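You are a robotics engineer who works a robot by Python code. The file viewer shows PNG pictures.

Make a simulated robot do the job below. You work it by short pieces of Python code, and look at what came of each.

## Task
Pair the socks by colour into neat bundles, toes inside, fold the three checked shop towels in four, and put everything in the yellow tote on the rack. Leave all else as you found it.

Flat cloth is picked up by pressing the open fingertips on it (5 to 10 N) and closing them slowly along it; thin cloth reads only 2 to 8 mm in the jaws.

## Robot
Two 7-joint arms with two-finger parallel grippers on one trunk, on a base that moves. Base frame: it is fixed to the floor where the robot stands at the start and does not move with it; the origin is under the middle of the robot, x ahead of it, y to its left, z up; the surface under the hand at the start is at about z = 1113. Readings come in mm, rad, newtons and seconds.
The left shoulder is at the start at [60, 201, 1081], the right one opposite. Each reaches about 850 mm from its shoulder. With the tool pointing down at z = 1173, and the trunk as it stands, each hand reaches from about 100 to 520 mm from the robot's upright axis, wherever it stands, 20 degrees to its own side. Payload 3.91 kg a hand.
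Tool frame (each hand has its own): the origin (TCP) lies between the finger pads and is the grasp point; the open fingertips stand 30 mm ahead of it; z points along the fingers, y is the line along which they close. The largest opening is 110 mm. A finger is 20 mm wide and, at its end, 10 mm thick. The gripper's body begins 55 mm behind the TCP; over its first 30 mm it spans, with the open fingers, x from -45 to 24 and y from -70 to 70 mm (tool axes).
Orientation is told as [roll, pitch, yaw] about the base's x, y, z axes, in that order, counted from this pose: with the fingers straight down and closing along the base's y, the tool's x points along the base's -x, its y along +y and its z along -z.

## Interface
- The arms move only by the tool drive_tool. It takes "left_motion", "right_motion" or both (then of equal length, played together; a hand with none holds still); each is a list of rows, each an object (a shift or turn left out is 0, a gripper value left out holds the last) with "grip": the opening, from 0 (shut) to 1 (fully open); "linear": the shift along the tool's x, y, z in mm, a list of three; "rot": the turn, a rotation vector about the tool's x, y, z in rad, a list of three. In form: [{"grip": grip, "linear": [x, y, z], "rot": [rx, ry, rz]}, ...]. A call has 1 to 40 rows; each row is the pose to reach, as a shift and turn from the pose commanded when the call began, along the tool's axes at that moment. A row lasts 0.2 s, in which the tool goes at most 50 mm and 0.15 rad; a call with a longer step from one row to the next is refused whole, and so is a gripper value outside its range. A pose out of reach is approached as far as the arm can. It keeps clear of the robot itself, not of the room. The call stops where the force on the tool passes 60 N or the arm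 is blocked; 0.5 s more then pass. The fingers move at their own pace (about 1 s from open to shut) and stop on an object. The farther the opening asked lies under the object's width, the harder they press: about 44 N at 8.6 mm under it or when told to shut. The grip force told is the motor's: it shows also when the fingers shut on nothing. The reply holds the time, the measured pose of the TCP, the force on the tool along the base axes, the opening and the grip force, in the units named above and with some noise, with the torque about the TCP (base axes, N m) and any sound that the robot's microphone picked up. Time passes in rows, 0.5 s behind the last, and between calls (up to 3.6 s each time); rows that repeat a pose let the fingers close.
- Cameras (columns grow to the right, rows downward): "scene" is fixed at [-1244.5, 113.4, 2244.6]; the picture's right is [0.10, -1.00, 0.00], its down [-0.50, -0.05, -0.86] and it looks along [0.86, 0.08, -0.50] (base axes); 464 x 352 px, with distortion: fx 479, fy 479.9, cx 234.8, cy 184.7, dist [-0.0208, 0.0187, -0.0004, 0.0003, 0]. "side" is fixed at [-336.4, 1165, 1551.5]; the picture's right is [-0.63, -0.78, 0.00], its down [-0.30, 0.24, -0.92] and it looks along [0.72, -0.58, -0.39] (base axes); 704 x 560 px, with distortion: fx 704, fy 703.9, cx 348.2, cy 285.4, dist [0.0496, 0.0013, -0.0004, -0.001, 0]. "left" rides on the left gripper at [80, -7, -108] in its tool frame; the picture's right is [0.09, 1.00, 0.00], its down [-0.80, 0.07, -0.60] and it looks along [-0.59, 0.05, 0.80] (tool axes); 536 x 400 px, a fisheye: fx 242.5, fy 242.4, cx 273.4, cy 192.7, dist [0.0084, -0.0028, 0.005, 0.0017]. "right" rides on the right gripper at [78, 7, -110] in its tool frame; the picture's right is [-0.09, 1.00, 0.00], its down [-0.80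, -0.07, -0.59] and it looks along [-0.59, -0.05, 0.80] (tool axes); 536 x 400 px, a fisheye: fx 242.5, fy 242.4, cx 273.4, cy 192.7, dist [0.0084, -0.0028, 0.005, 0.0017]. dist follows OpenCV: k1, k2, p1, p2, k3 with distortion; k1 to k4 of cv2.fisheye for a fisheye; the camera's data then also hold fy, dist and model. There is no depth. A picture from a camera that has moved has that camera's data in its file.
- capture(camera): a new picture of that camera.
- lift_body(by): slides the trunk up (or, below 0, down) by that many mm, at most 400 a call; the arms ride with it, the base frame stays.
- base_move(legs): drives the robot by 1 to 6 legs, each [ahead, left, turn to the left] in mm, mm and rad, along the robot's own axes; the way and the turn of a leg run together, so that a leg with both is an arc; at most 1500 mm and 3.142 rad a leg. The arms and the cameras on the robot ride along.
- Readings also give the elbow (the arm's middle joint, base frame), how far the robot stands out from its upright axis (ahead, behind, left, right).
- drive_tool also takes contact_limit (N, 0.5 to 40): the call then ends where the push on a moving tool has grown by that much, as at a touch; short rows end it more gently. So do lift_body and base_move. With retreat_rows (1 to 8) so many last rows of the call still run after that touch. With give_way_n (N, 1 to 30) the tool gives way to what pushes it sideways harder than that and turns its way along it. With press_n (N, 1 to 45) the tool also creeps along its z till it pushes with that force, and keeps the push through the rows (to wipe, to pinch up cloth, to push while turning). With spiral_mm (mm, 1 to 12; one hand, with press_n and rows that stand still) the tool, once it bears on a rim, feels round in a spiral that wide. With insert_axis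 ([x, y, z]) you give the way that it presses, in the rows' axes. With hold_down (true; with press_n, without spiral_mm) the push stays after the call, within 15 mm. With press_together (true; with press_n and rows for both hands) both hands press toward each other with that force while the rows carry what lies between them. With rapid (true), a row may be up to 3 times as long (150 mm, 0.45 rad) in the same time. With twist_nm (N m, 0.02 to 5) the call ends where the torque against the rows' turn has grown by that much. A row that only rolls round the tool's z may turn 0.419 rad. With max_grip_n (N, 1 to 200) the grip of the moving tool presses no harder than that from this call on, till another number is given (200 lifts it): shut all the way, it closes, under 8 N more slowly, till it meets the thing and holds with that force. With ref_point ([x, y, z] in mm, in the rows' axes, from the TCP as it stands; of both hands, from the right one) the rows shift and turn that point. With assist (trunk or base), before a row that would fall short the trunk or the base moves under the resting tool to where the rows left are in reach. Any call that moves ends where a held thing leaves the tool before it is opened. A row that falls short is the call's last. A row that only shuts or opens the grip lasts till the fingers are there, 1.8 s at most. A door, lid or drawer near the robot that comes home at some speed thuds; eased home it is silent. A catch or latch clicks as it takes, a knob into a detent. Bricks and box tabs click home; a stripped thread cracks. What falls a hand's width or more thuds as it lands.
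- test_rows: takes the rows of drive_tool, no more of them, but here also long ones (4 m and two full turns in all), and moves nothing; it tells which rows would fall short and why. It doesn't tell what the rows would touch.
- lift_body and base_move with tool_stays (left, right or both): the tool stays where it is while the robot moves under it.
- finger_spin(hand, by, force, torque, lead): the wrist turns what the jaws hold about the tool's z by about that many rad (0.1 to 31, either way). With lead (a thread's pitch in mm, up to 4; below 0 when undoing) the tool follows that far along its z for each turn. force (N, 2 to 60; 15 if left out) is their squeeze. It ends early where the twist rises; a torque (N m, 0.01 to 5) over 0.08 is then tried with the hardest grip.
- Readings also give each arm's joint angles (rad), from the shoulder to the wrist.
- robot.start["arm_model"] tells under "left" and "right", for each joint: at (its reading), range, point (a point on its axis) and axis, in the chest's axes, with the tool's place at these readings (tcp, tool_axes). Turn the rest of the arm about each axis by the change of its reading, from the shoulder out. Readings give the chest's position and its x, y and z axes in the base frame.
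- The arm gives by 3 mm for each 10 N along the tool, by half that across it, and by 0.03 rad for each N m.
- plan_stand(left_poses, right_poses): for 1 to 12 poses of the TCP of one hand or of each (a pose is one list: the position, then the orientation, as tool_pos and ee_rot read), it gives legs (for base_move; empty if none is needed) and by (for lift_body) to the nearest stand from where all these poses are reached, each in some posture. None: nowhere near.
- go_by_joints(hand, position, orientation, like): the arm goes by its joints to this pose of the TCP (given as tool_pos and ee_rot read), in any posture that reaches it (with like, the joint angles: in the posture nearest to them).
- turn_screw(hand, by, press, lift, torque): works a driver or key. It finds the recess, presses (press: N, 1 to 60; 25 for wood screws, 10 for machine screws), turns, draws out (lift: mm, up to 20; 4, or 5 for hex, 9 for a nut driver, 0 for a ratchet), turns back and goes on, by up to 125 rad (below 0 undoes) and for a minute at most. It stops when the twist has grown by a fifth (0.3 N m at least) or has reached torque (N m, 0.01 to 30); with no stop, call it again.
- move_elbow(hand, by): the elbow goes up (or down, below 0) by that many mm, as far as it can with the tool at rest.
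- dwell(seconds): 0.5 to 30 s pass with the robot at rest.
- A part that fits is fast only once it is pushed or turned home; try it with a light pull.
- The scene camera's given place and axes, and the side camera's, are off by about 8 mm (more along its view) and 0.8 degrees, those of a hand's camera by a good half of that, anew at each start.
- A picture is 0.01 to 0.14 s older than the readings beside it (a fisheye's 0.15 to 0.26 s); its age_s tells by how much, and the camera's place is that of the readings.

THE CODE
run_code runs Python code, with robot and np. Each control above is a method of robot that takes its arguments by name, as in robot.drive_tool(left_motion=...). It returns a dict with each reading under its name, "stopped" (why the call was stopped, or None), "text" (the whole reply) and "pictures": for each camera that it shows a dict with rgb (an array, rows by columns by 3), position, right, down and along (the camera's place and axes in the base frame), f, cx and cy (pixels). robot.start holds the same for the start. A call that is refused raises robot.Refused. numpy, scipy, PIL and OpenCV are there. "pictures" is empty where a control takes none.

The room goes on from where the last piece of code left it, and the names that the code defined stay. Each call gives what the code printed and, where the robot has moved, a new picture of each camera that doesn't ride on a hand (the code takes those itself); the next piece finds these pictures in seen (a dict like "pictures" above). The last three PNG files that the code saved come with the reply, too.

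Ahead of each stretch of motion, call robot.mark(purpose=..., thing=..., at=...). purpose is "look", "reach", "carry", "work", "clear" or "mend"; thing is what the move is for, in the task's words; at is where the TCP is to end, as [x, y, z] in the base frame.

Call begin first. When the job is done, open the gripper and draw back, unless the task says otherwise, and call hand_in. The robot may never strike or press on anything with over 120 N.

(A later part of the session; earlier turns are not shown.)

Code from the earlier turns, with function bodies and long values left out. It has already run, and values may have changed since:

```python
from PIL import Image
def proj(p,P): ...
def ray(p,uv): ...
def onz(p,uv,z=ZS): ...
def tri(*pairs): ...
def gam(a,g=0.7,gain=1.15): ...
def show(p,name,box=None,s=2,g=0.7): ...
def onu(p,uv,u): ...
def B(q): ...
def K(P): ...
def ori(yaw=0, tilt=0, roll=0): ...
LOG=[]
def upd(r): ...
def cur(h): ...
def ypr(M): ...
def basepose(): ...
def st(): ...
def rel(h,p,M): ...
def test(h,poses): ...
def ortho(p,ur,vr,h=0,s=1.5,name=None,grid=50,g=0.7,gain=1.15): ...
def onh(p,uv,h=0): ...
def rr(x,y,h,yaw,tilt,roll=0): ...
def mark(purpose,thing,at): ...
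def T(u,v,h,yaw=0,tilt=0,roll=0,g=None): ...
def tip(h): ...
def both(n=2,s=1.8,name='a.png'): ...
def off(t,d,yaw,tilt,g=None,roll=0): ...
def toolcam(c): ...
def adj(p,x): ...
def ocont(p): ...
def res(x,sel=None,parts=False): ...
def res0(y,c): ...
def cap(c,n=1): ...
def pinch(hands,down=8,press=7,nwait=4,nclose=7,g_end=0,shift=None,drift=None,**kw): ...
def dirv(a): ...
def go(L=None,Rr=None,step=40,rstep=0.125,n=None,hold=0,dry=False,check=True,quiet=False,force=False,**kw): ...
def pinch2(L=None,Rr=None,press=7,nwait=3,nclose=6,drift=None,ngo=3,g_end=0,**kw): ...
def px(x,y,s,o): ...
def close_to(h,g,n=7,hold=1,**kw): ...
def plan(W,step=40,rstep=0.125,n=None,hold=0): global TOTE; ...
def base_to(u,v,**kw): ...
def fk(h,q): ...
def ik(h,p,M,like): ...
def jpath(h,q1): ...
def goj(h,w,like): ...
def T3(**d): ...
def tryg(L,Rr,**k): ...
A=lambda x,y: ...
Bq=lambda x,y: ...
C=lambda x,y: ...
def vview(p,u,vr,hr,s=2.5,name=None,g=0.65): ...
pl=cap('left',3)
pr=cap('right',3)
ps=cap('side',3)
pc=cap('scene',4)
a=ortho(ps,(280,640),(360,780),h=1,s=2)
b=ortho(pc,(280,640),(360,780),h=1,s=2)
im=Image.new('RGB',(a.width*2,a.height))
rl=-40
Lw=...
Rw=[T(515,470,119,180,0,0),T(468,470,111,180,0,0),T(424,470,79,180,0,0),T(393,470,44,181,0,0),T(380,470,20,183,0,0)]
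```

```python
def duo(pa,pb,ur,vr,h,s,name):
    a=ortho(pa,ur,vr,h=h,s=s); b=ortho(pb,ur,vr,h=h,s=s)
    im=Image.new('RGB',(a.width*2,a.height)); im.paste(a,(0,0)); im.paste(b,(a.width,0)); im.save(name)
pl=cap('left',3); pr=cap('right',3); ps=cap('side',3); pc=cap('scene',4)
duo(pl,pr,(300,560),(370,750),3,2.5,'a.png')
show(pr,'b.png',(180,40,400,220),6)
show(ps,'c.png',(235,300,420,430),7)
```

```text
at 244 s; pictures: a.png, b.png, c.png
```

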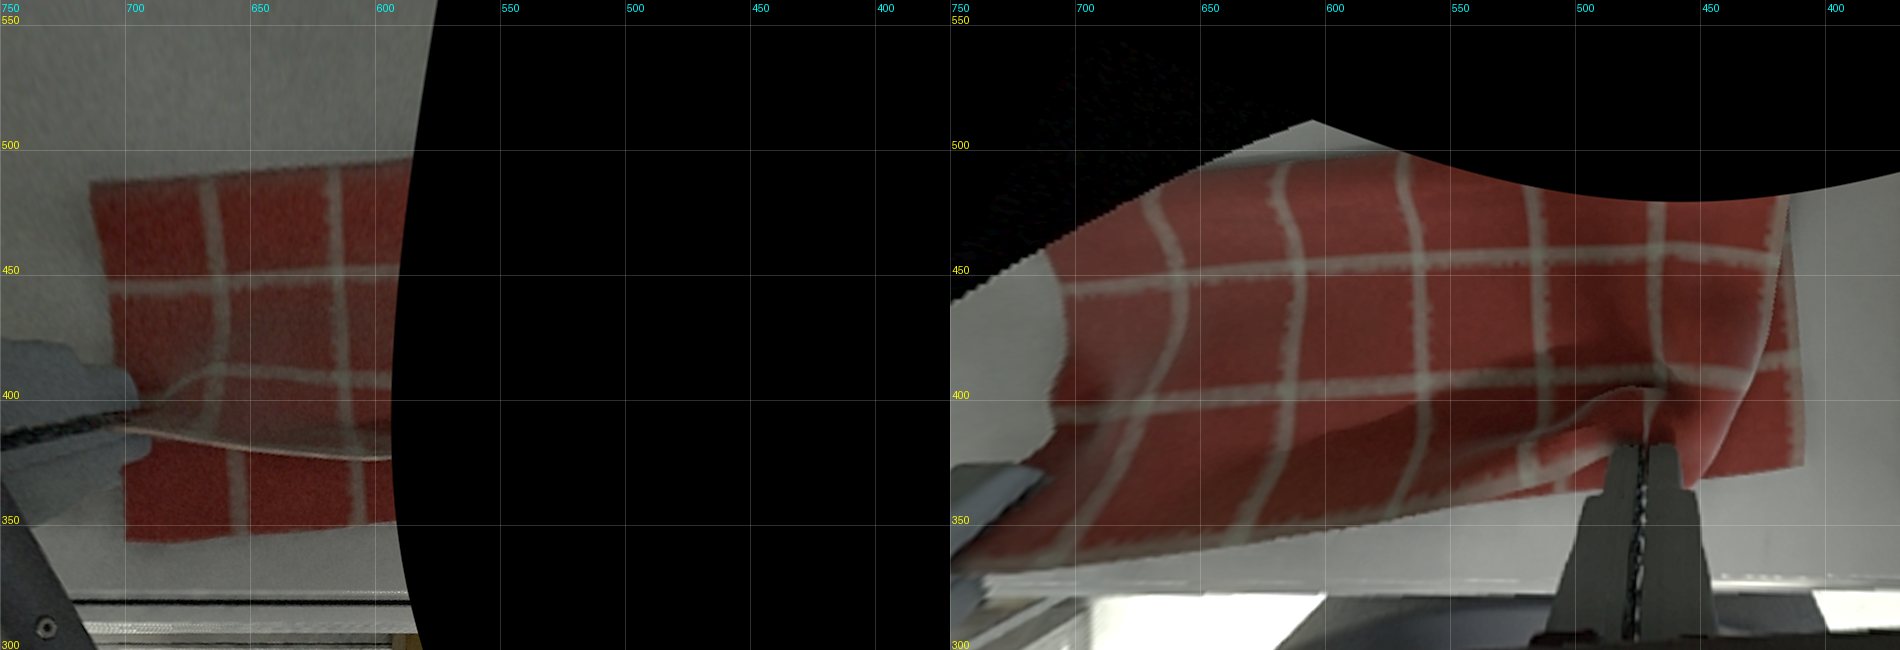

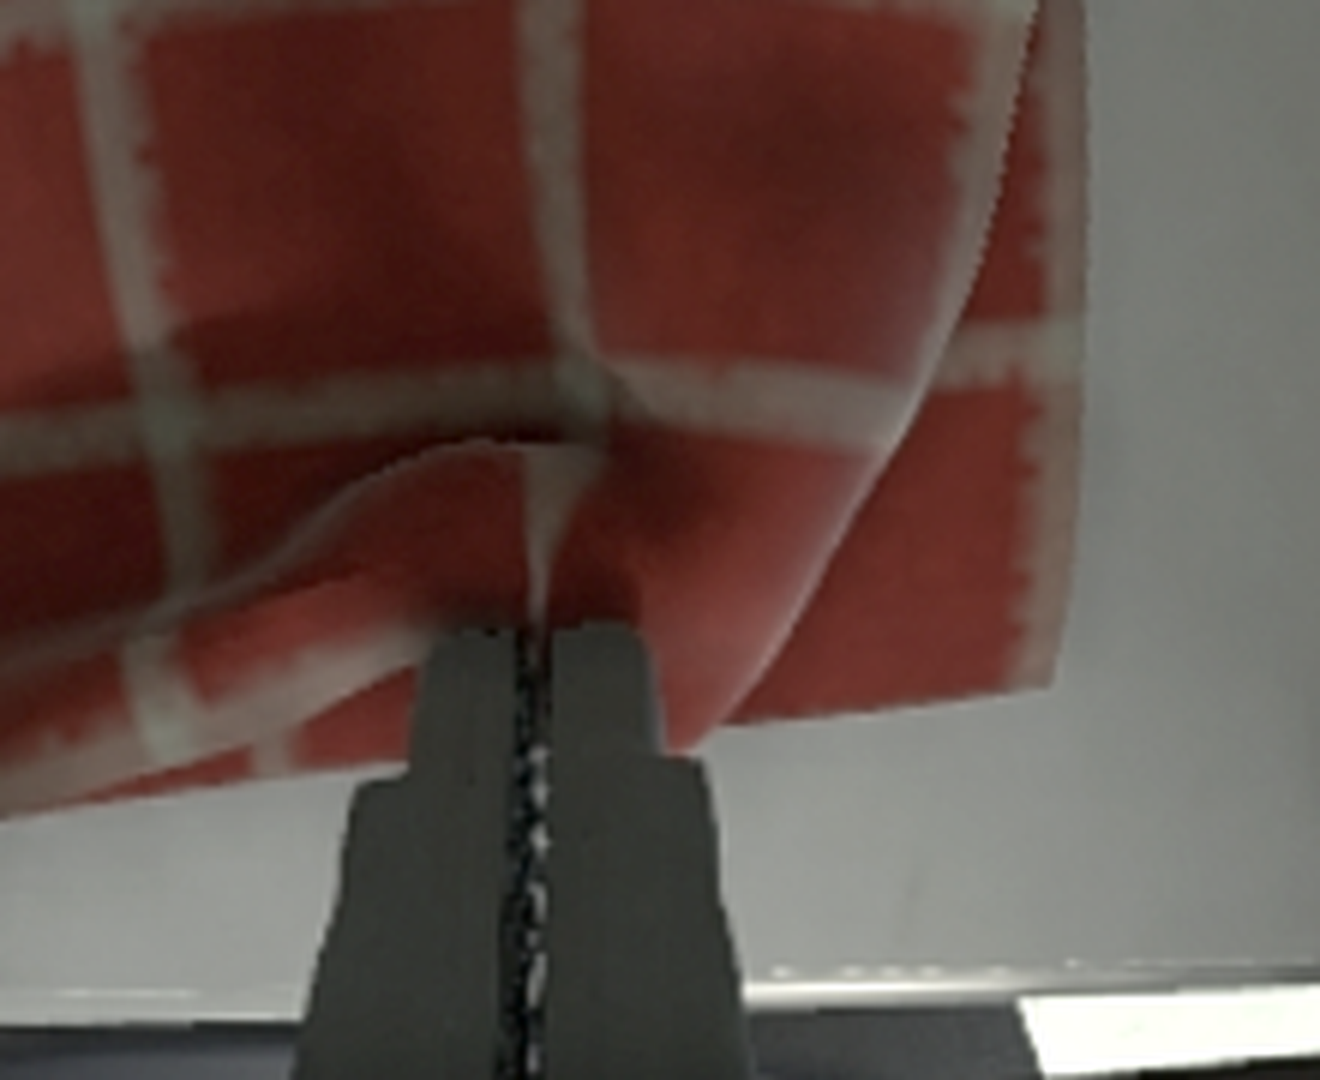

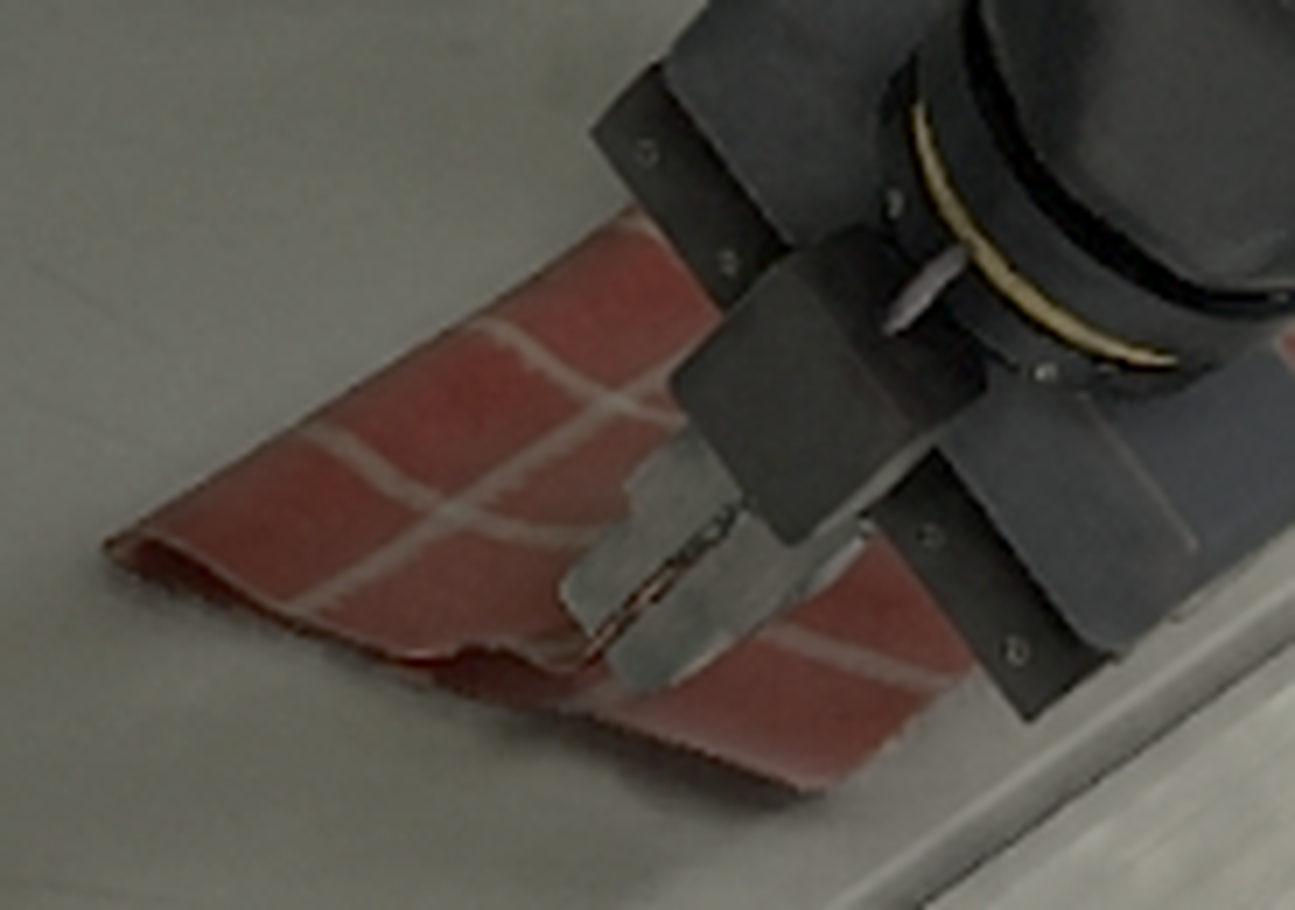

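```python
mark('work','red checked towel',(362,580,35))
r=go([T(372,694,12,90,0,-40)],[T(369,469,7,183,0,0)],n=3,quiet=True)
mark('clear','red checked towel',(345,580,80))
Lw=[T(372,694,15,90,0,-40,g=12),T(366,694,20,90,0,-40,g=20),T(345,696,42,90,0,-36,g=22),T(335,715,80,90,0,-25,g=22)]
Rw=[T(369,464,7,183,0,0,g=22),T(369,457,8,183,0,0,g=48),T(372,457,30,183,0,0,g=50),T(385,500,75,183,0,0,g=50)]
print(tryg(Lw,Rw,step=12))
r=go(Lw,Rw,n=12)
P=both()
```

```text
OK
left tcp [322.  714.8 107.6] ytr [ 90.1   0.2 -25. ] gap 21.8 gf 0.0 F [-0.2 -0.3 -0.1] elbow [-18. 896. 319.] q [-0.34 -0.3   0.27  2.14 -0.49  1.15  2.26]
right tcp [385.1 499.9 105. ] ytr [-1.768e+02  1.000e-01  2.000e-01] gap 49.4 gf 0.1 F [-0.7 -0.8  2.3] elbow [232. 229. 299.] q [ 0.14  0.49  1.1   1.63 -0.63  1.61 -2.14]
base [ 1.33970e+01  5.52783e+02 -2.00000e-03] t 248.0 trunk [-583.0, 7.0] stopped None
at 248 s; pictures: scene, side, a.png
```

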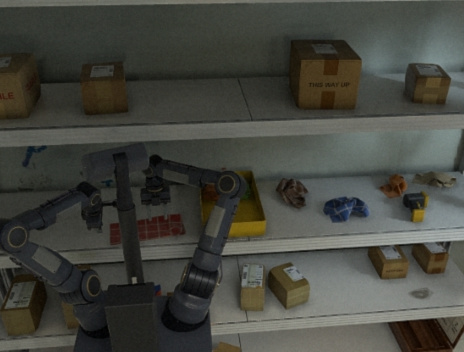

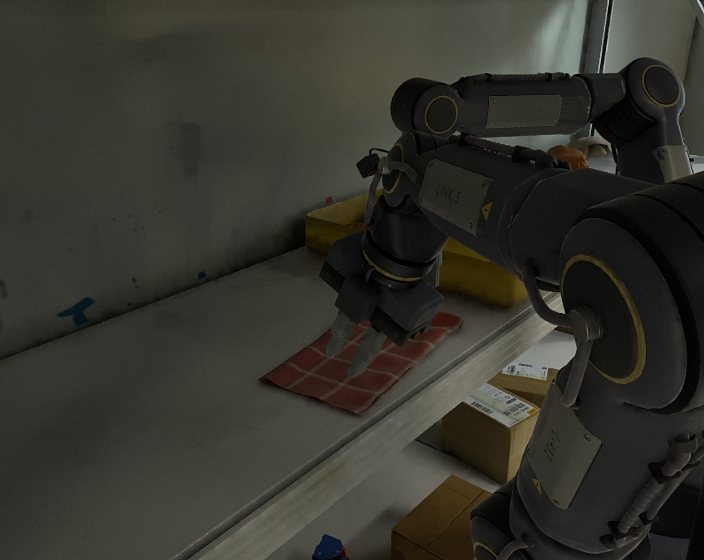

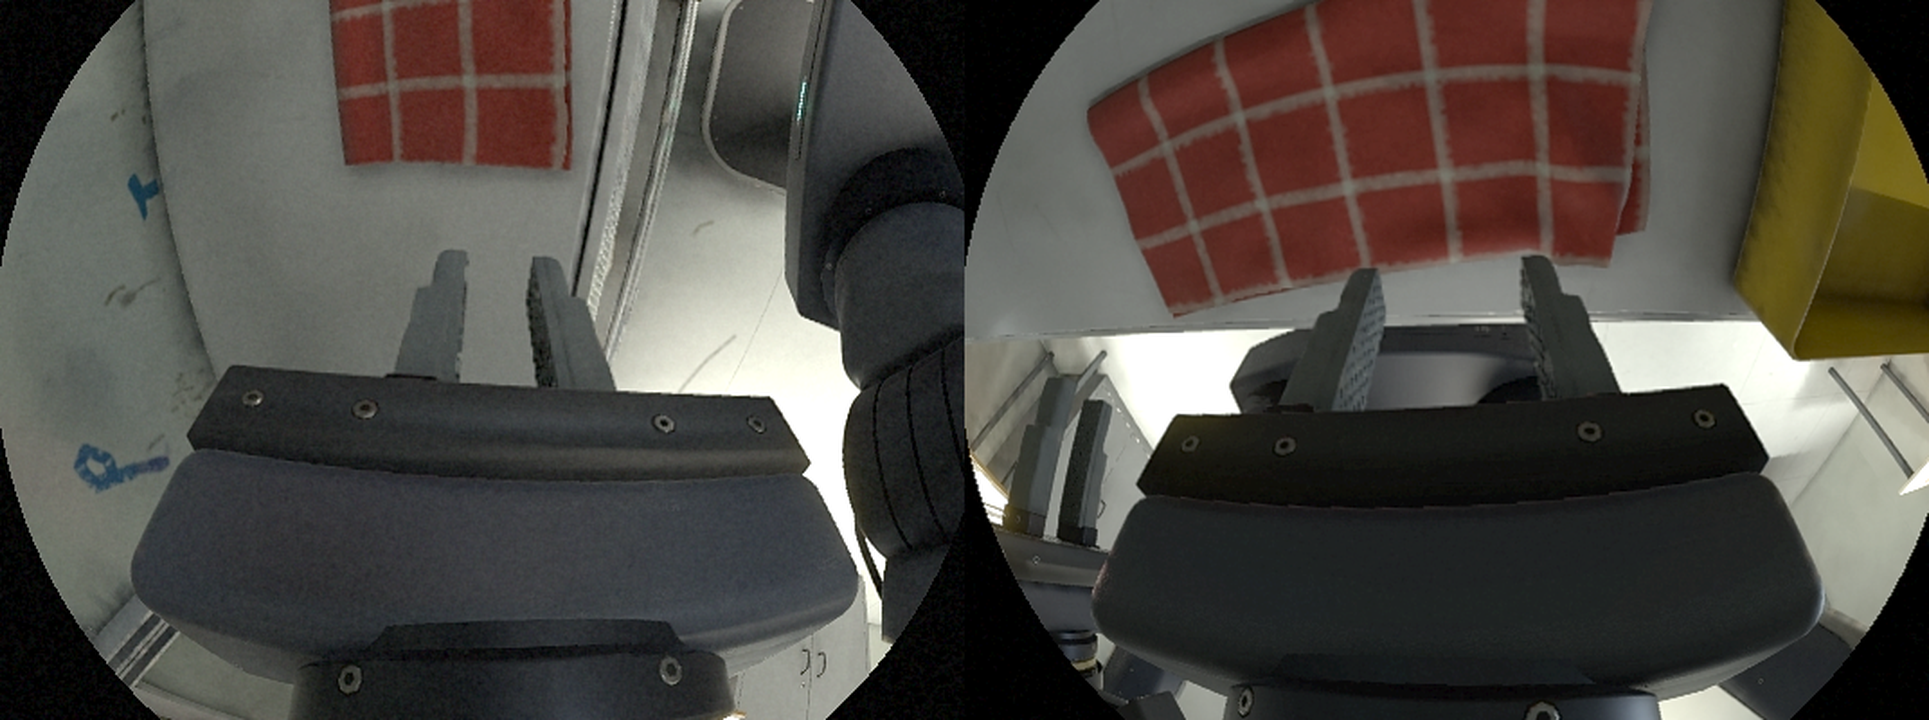

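```python
pl=cap('left',3); pr=cap('right',3); ps=cap('side',3); pc=cap('scene',4)
duo(pl,pr,(300,560),(370,750),3,2.5,'a.png')
duo(ps,pc,(300,560),(370,750),3,2.5,'b.png')
show(ps,'c.png',(245,295,480,425),6)
```

```text
at 248 s; pictures: a.png, b.png, c.png
```

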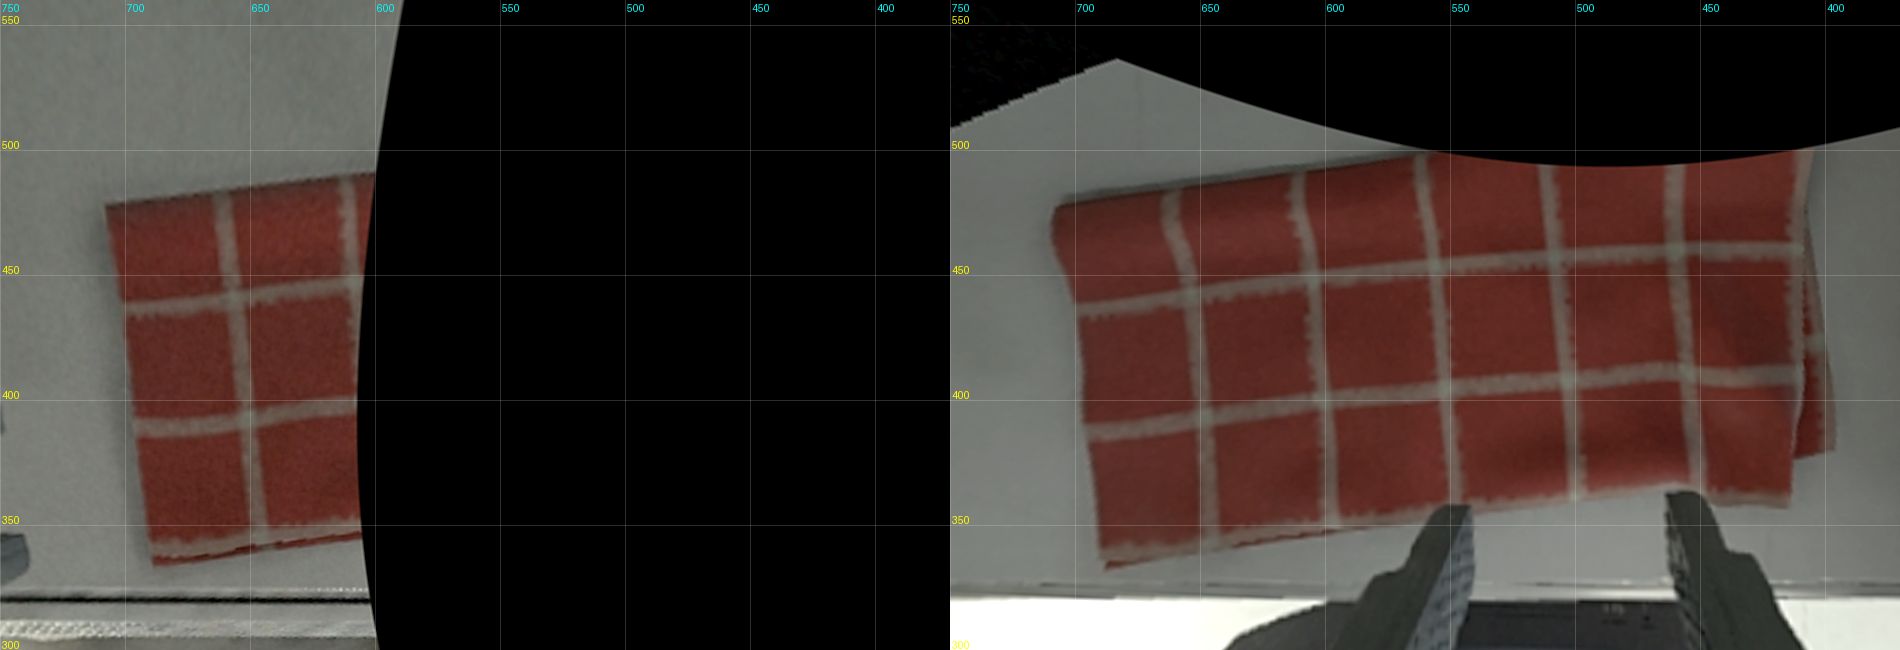

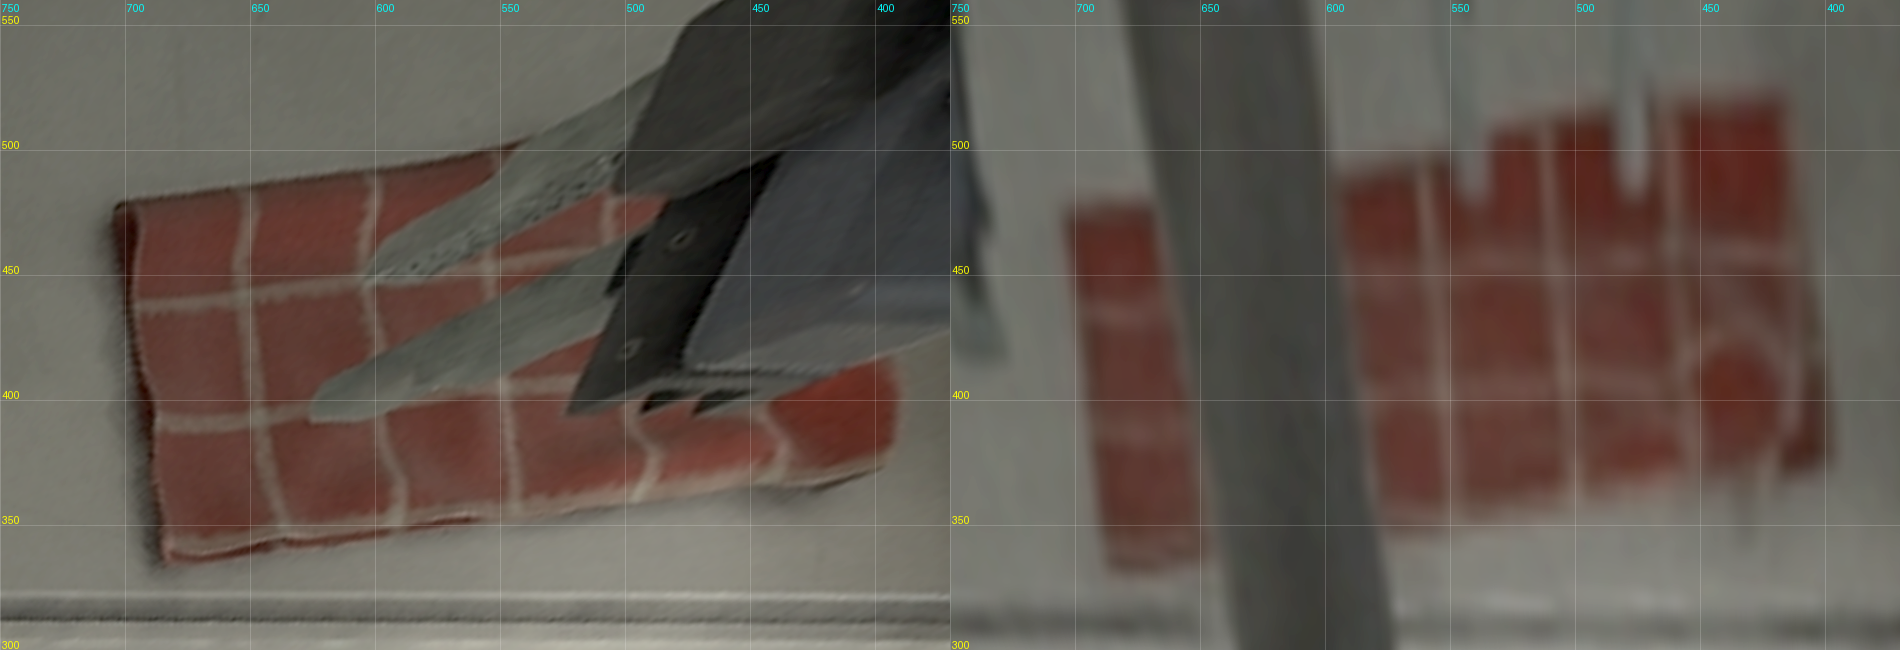

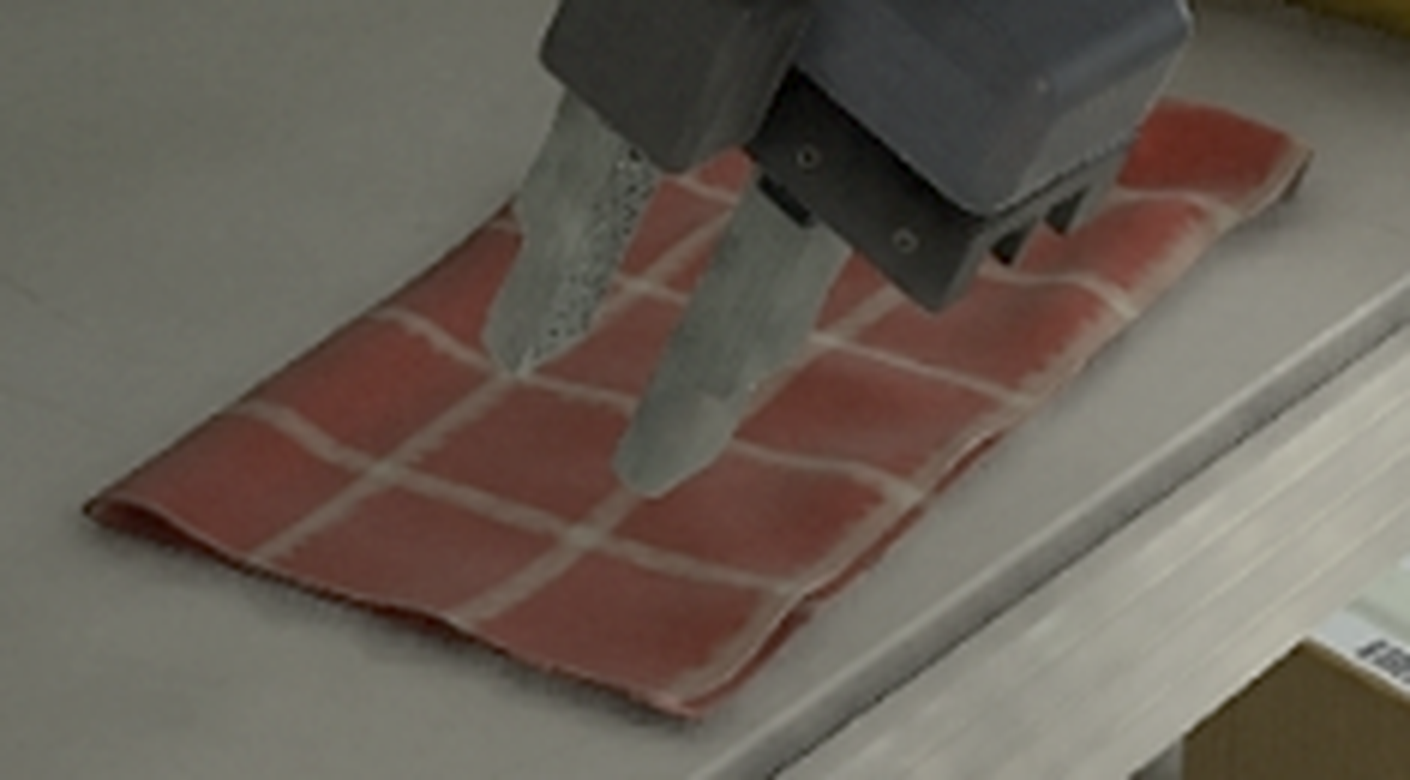

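```python
mark('reach','red checked towel',(428,552,32))
r=go(None,[T(415,538,48,187,0,0,g=54),T(427,551,20,188,0,0,g=54)],step=25,quiet=True)
r=pinch2(Rr=T(428,552,8,188,0,0,g=54),press=7.5,ngo=2,nwait=4,nclose=8)
P=both()
```

```text
left tcp [322.1 715.  107.6] ytr [ 90.1   0.2 -25. ] gap 21.8 gf 0.0 F [-0.2 -0.1 -0.4] elbow [-18. 896. 319.] q [-0.34 -0.3   0.27  2.14 -0.49  1.14  2.27]
right tcp [428.1 551.1  31.4] ytr [-1.717e+02  1.000e-01 -2.000e-01] gap 0.0 gf 1.4 F [-0.9 -0.9  5.7] elbow [301. 266. 261.] q [-0.    0.74  0.98  1.58 -0.8   1.49 -2.13]
base [ 1.33970e+01  5.52783e+02 -2.00000e-03] t 259.3 trunk [-583.0, 7.0] stopped None
tips {'right_motion': array([428. , 551.2,   1.4])}
at 259 s; pictures: scene, side, a.png
```

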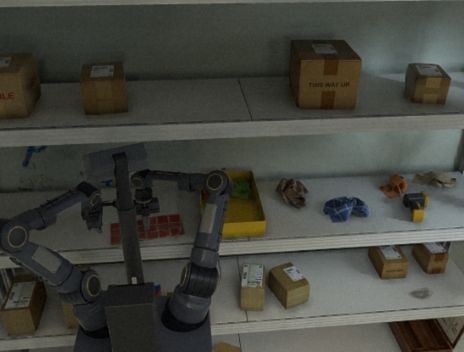

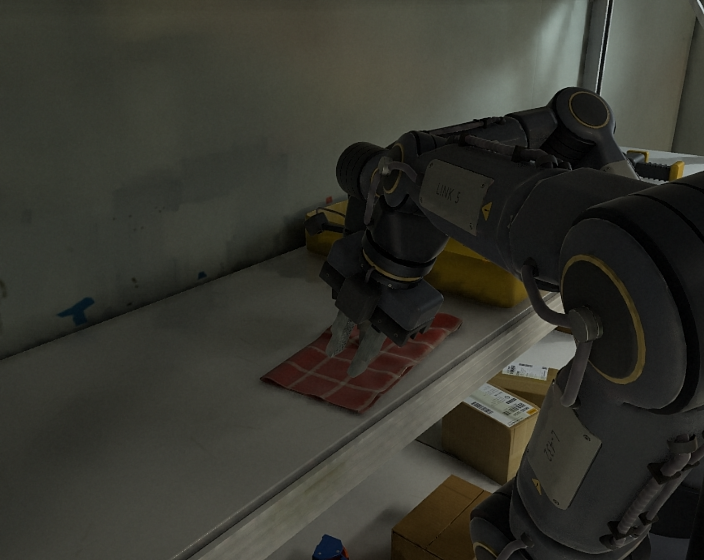

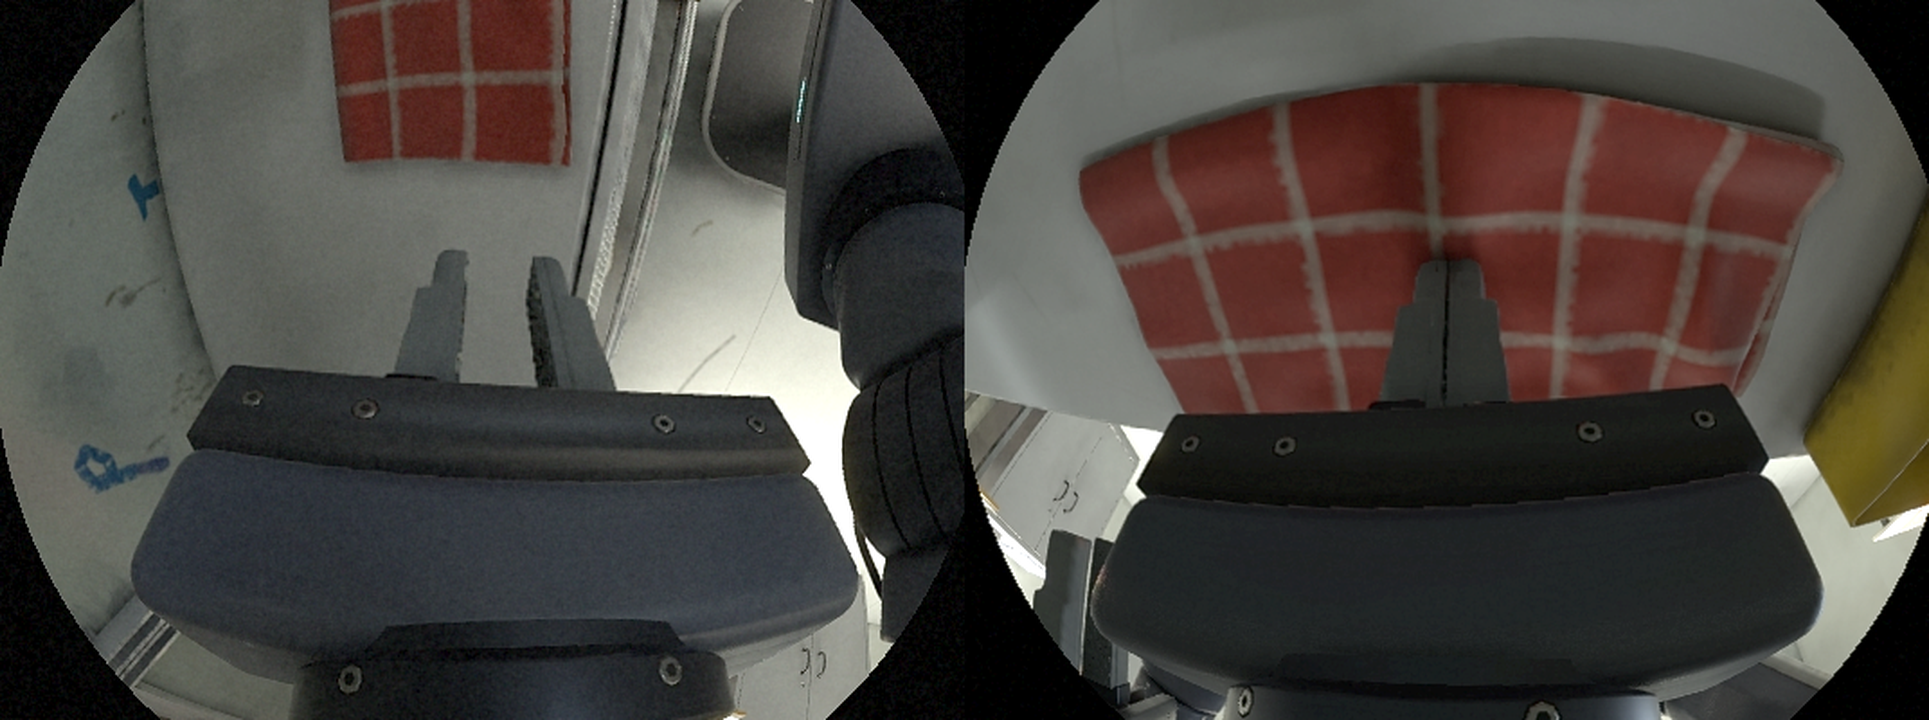

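```python
print(LOG[-1]); print(LOG[-2])
pr=cap('right',3); show(pr,'a.png',(140,20,420,230),5)
```

```text
clock: 259.3
left_tool_pos: [165.7, 766.5, 1220.6]
left_ee_rot: [-0.436, -0.004, 1.782]
left_ft_force: [-0.2, -0.1, -0.4]
left_mean force: [-0.06, -0.18, -0.17]
left_wrist_torque: [0.02, -0.04, 0.01]
left_finger_gap: 21.8
left_gripper_force: 0.0
left_joint angles: [-0.335, -0.297, 0.269, 2.136, -0.492, 1.145, 2.267]
left_elbow: [-205.0, 872.0, 1432.0]
right_tool_pos: [303.6, 628.3, 1144.4]
right_ee_rot: [-0.004, -0.002, -2.786]
right_ft_force: [-0.7, -1.1, 5.7]
right_mean force: [-0.67, -1.37, 5.73]
right_wrist_torque: [0.16, -0.07, -0.02]
right_finger_gap: 0.0
right_gripper_force: 1.4
right_joint angles: [-0.002, 0.738, 0.979, 1.585, -0.798, 1.491, -2.133]
right_elbow: [239.0, 323.0, 1374.0]
right joints allow a turn about the tool's z of: [6.283, -1.047]
trunk travel left (down, up): [-583.0, 7.0]
robot x, y, heading: [-102.3, 543.4, 0.208]
stands out: [520.0, 290.0, 420.0, 360.0]
chest position: [-100.2, 544.4, 1139.1]
chest axes: [[0.9784, 0.2066, -0.0009], [-0.2066, 0.9784, -0.0004], [0.0008, 0.0006, 1.0]]
stops so far: 1
clock: 249.6
left_tool_pos: [165.7, 766.4, 1220.6]
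left_ee_rot: [-0.436, -0.004, 1.782]
left_ft_force: [-0.4, 0.4, -0.1]
left_wrist_torque: [-0.05, -0.06, -0.02]
left_finger_gap: 21.8
left_gripper_force: 0.2
left_joint angles: [-0.335, -0.298, 0.269, 2.138, -0.492, 1.147, 2.267]
left_elbow: [-205.0, 872.0, 1432.0]
right_tool_pos: [302.7, 629.3, 1162.7]
right_ee_rot: [0.002, 0.003, -2.794]
right_ft_force: [-0.6, -0.9, 2.4]
right_wrist_torque: [0.16, -0.09, -0.01]
right_finger_gap: 53.3
right_gripper_force: 0.0
right_joint angles: [-0.019, 0.721, 0.993, 1.55, -0.785, 1.536, -2.131]
right_elbow: [235.0, 324.0, 1379.0]
right joints allow a turn about the tool's z of: [5.585, -1.047]
trunk travel left (down, up): [-583.0, 7.0]
robot x, y, heading: [-102.3, 543.4, 0.208]
stands out: [510.0, 290.0, 420.0, 360.0]
chest position: [-99.9, 544.5, 1139.1]
chest axes: [[0.9784, 0.2066, -0.0012], [-0.2066, 0.9784, -0.0004], [0.0011, 0.0006, 1.0]]
stops so far: 1
at 259 s; pictures: a.png
```

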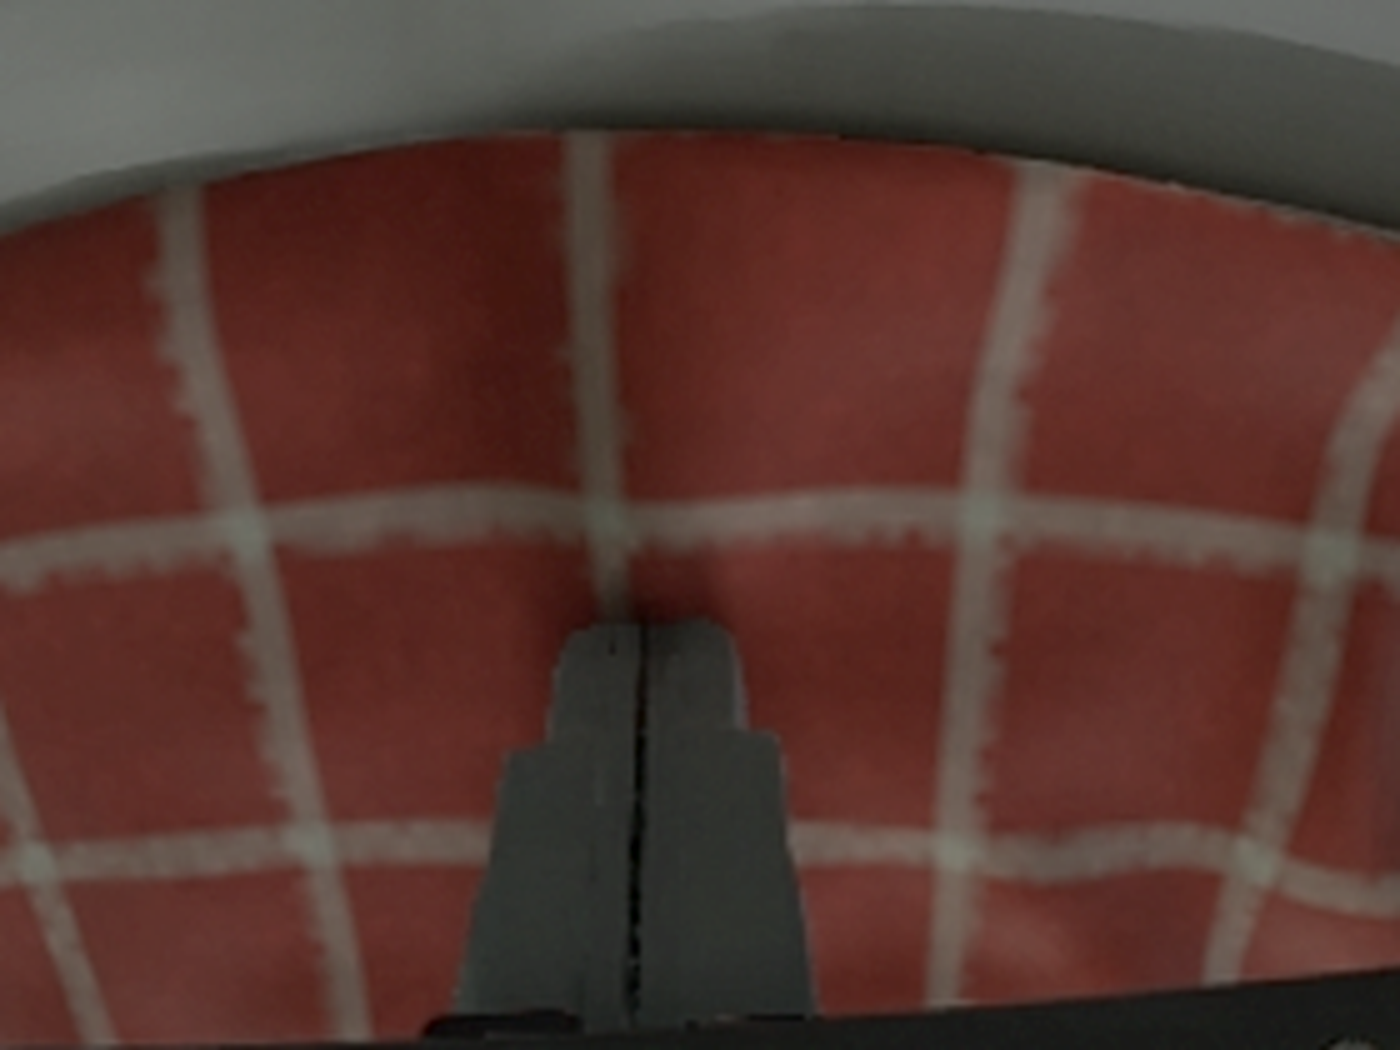

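```python
mark('mend','red checked towel',(428,553,32))
r=go(None,[T(428,553,11,188,0,0,g=10),T(428,553,11,188,0,0,g=68)],n=4,quiet=True)
r=pinch2(Rr=T(428,553,3,188,0,0,g=68),press=11.5,ngo=2,nwait=5,nclose=7)
P=both()
```

```text
left tcp [321.8 715.  107.7] ytr [ 90.1   0.2 -25. ] gap 21.8 gf 0.2 F [-0.  -0.5 -0.2] elbow [-18. 896. 319.] q [-0.34 -0.3   0.27  2.14 -0.49  1.14  2.27]
right tcp [427.4 553.1  31.3] ytr [-1.72e+02 -2.00e-01 -1.00e-01] gap 3.4 gf 44.3 F [-2.  -0.7 11. ] elbow [301. 267. 262.] q [-0.01  0.74  0.97  1.59 -0.8   1.48 -2.12]
base [ 1.33970e+01  5.52783e+02 -2.00000e-03] t 266.2 trunk [-583.0, 7.0] stopped None
tips {'right_motion': array([427.5, 553.1,   1.3])}
at 266 s; pictures: scene, side, a.png
```

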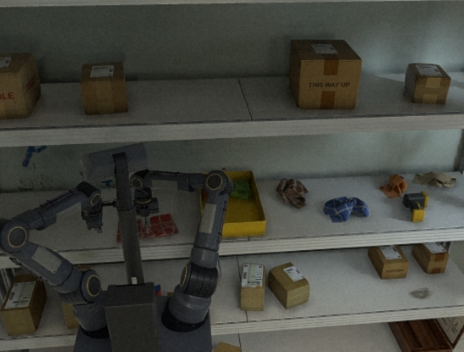

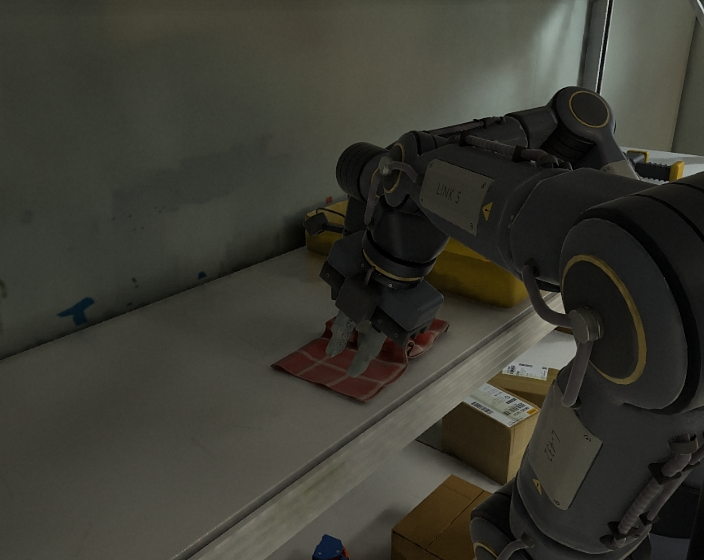

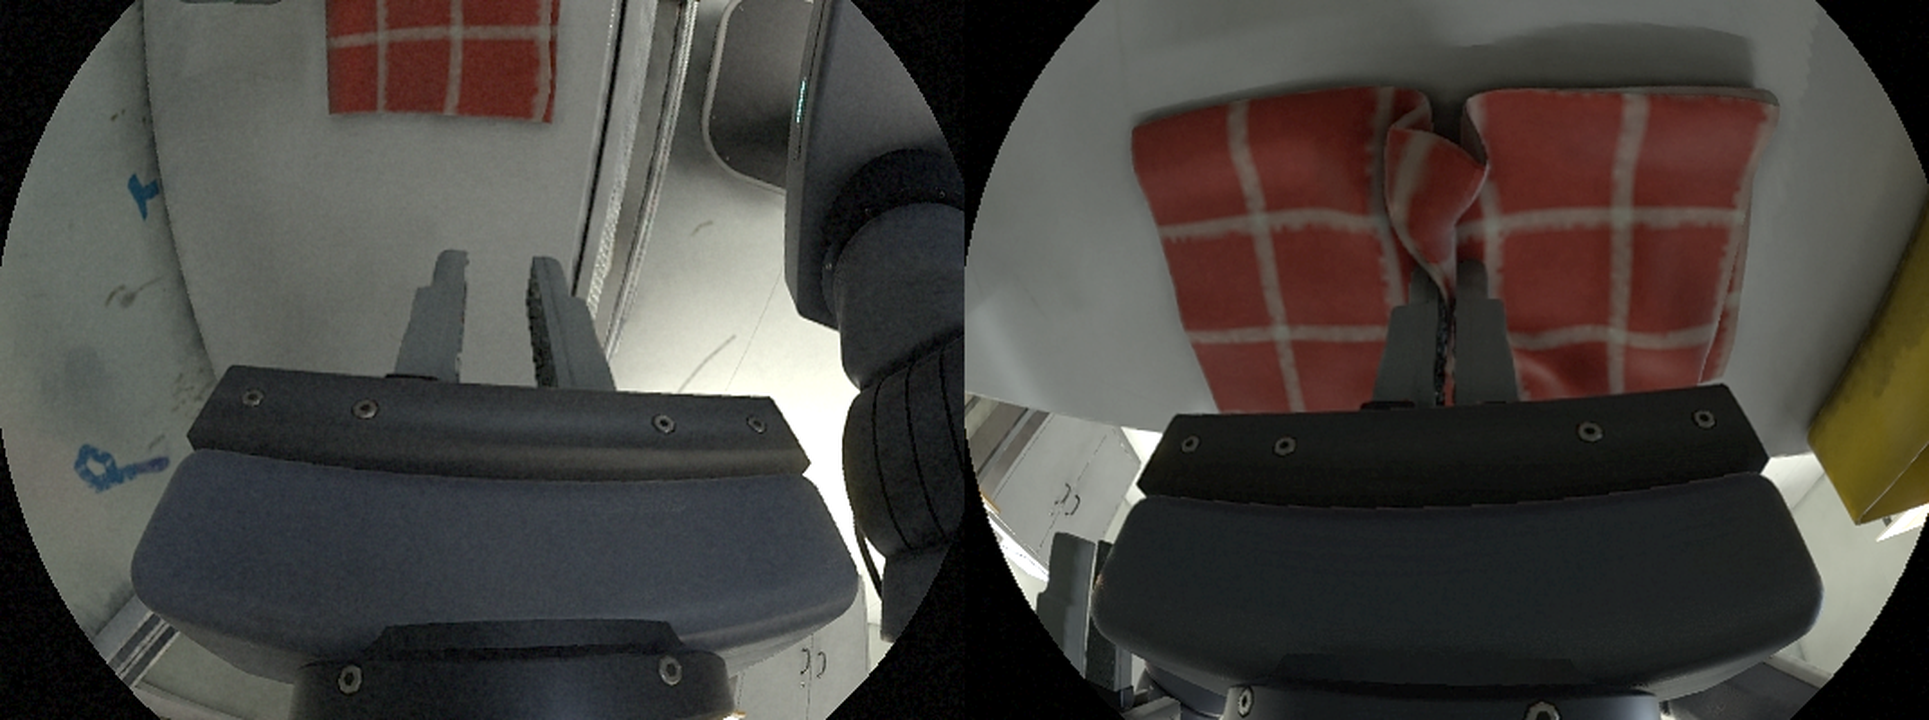

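```python
mark('work','red checked towel',(445,510,172))
r=go(None,[T(428,553,50,188,0,0),T(432,548,105,186,0,0),T(445,520,143,182,0,0)],step=22)
```

```text
left tcp [322.4 715.  107.6] ytr [ 90.1   0.2 -25. ] gap 21.8 gf 0.2 F [ 0.1 -0.4 -0.4] elbow [-18. 896. 319.] q [-0.34 -0.3   0.27  2.14 -0.49  1.14  2.27]
right tcp [446.4 519.5 169.6] ytr [-177.9    0.3    0. ] gap 3.4 gf 43.6 F [-0.8 -0.8  1.8] elbow [271. 274. 290.] q [-0.1   0.63  0.98  1.2  -0.7   1.85 -2.23]
base [ 1.33970e+01  5.52783e+02 -2.00000e-03] t 268.7 trunk [-583.0, 7.0] stopped None
at 269 s; pictures: scene, side
```

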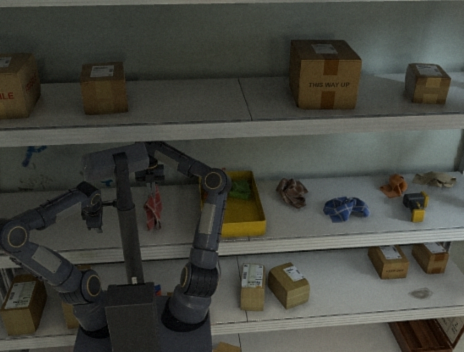

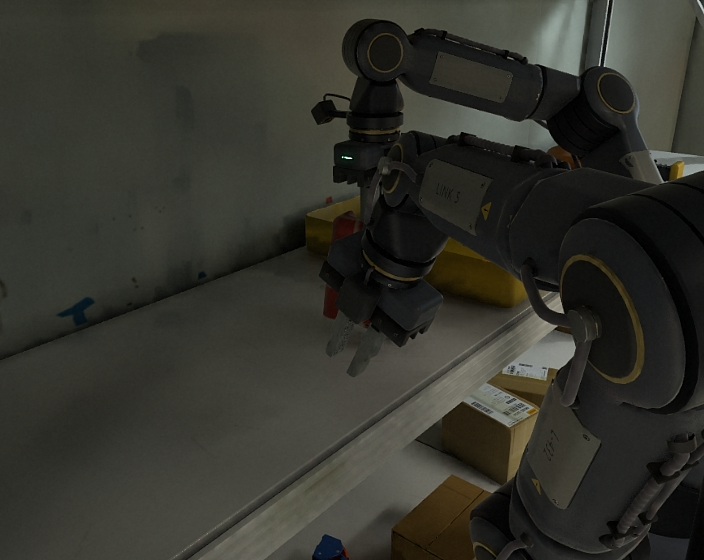

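```python
P=both(); ps=cap('side',3); show(ps,'b.png',(280,180,520,420),4); pc=cap('scene',3); show(pc,'c.png',(100,140,280,260),7)
```

```text
at 270 s; pictures: a.png, b.png, c.png
```

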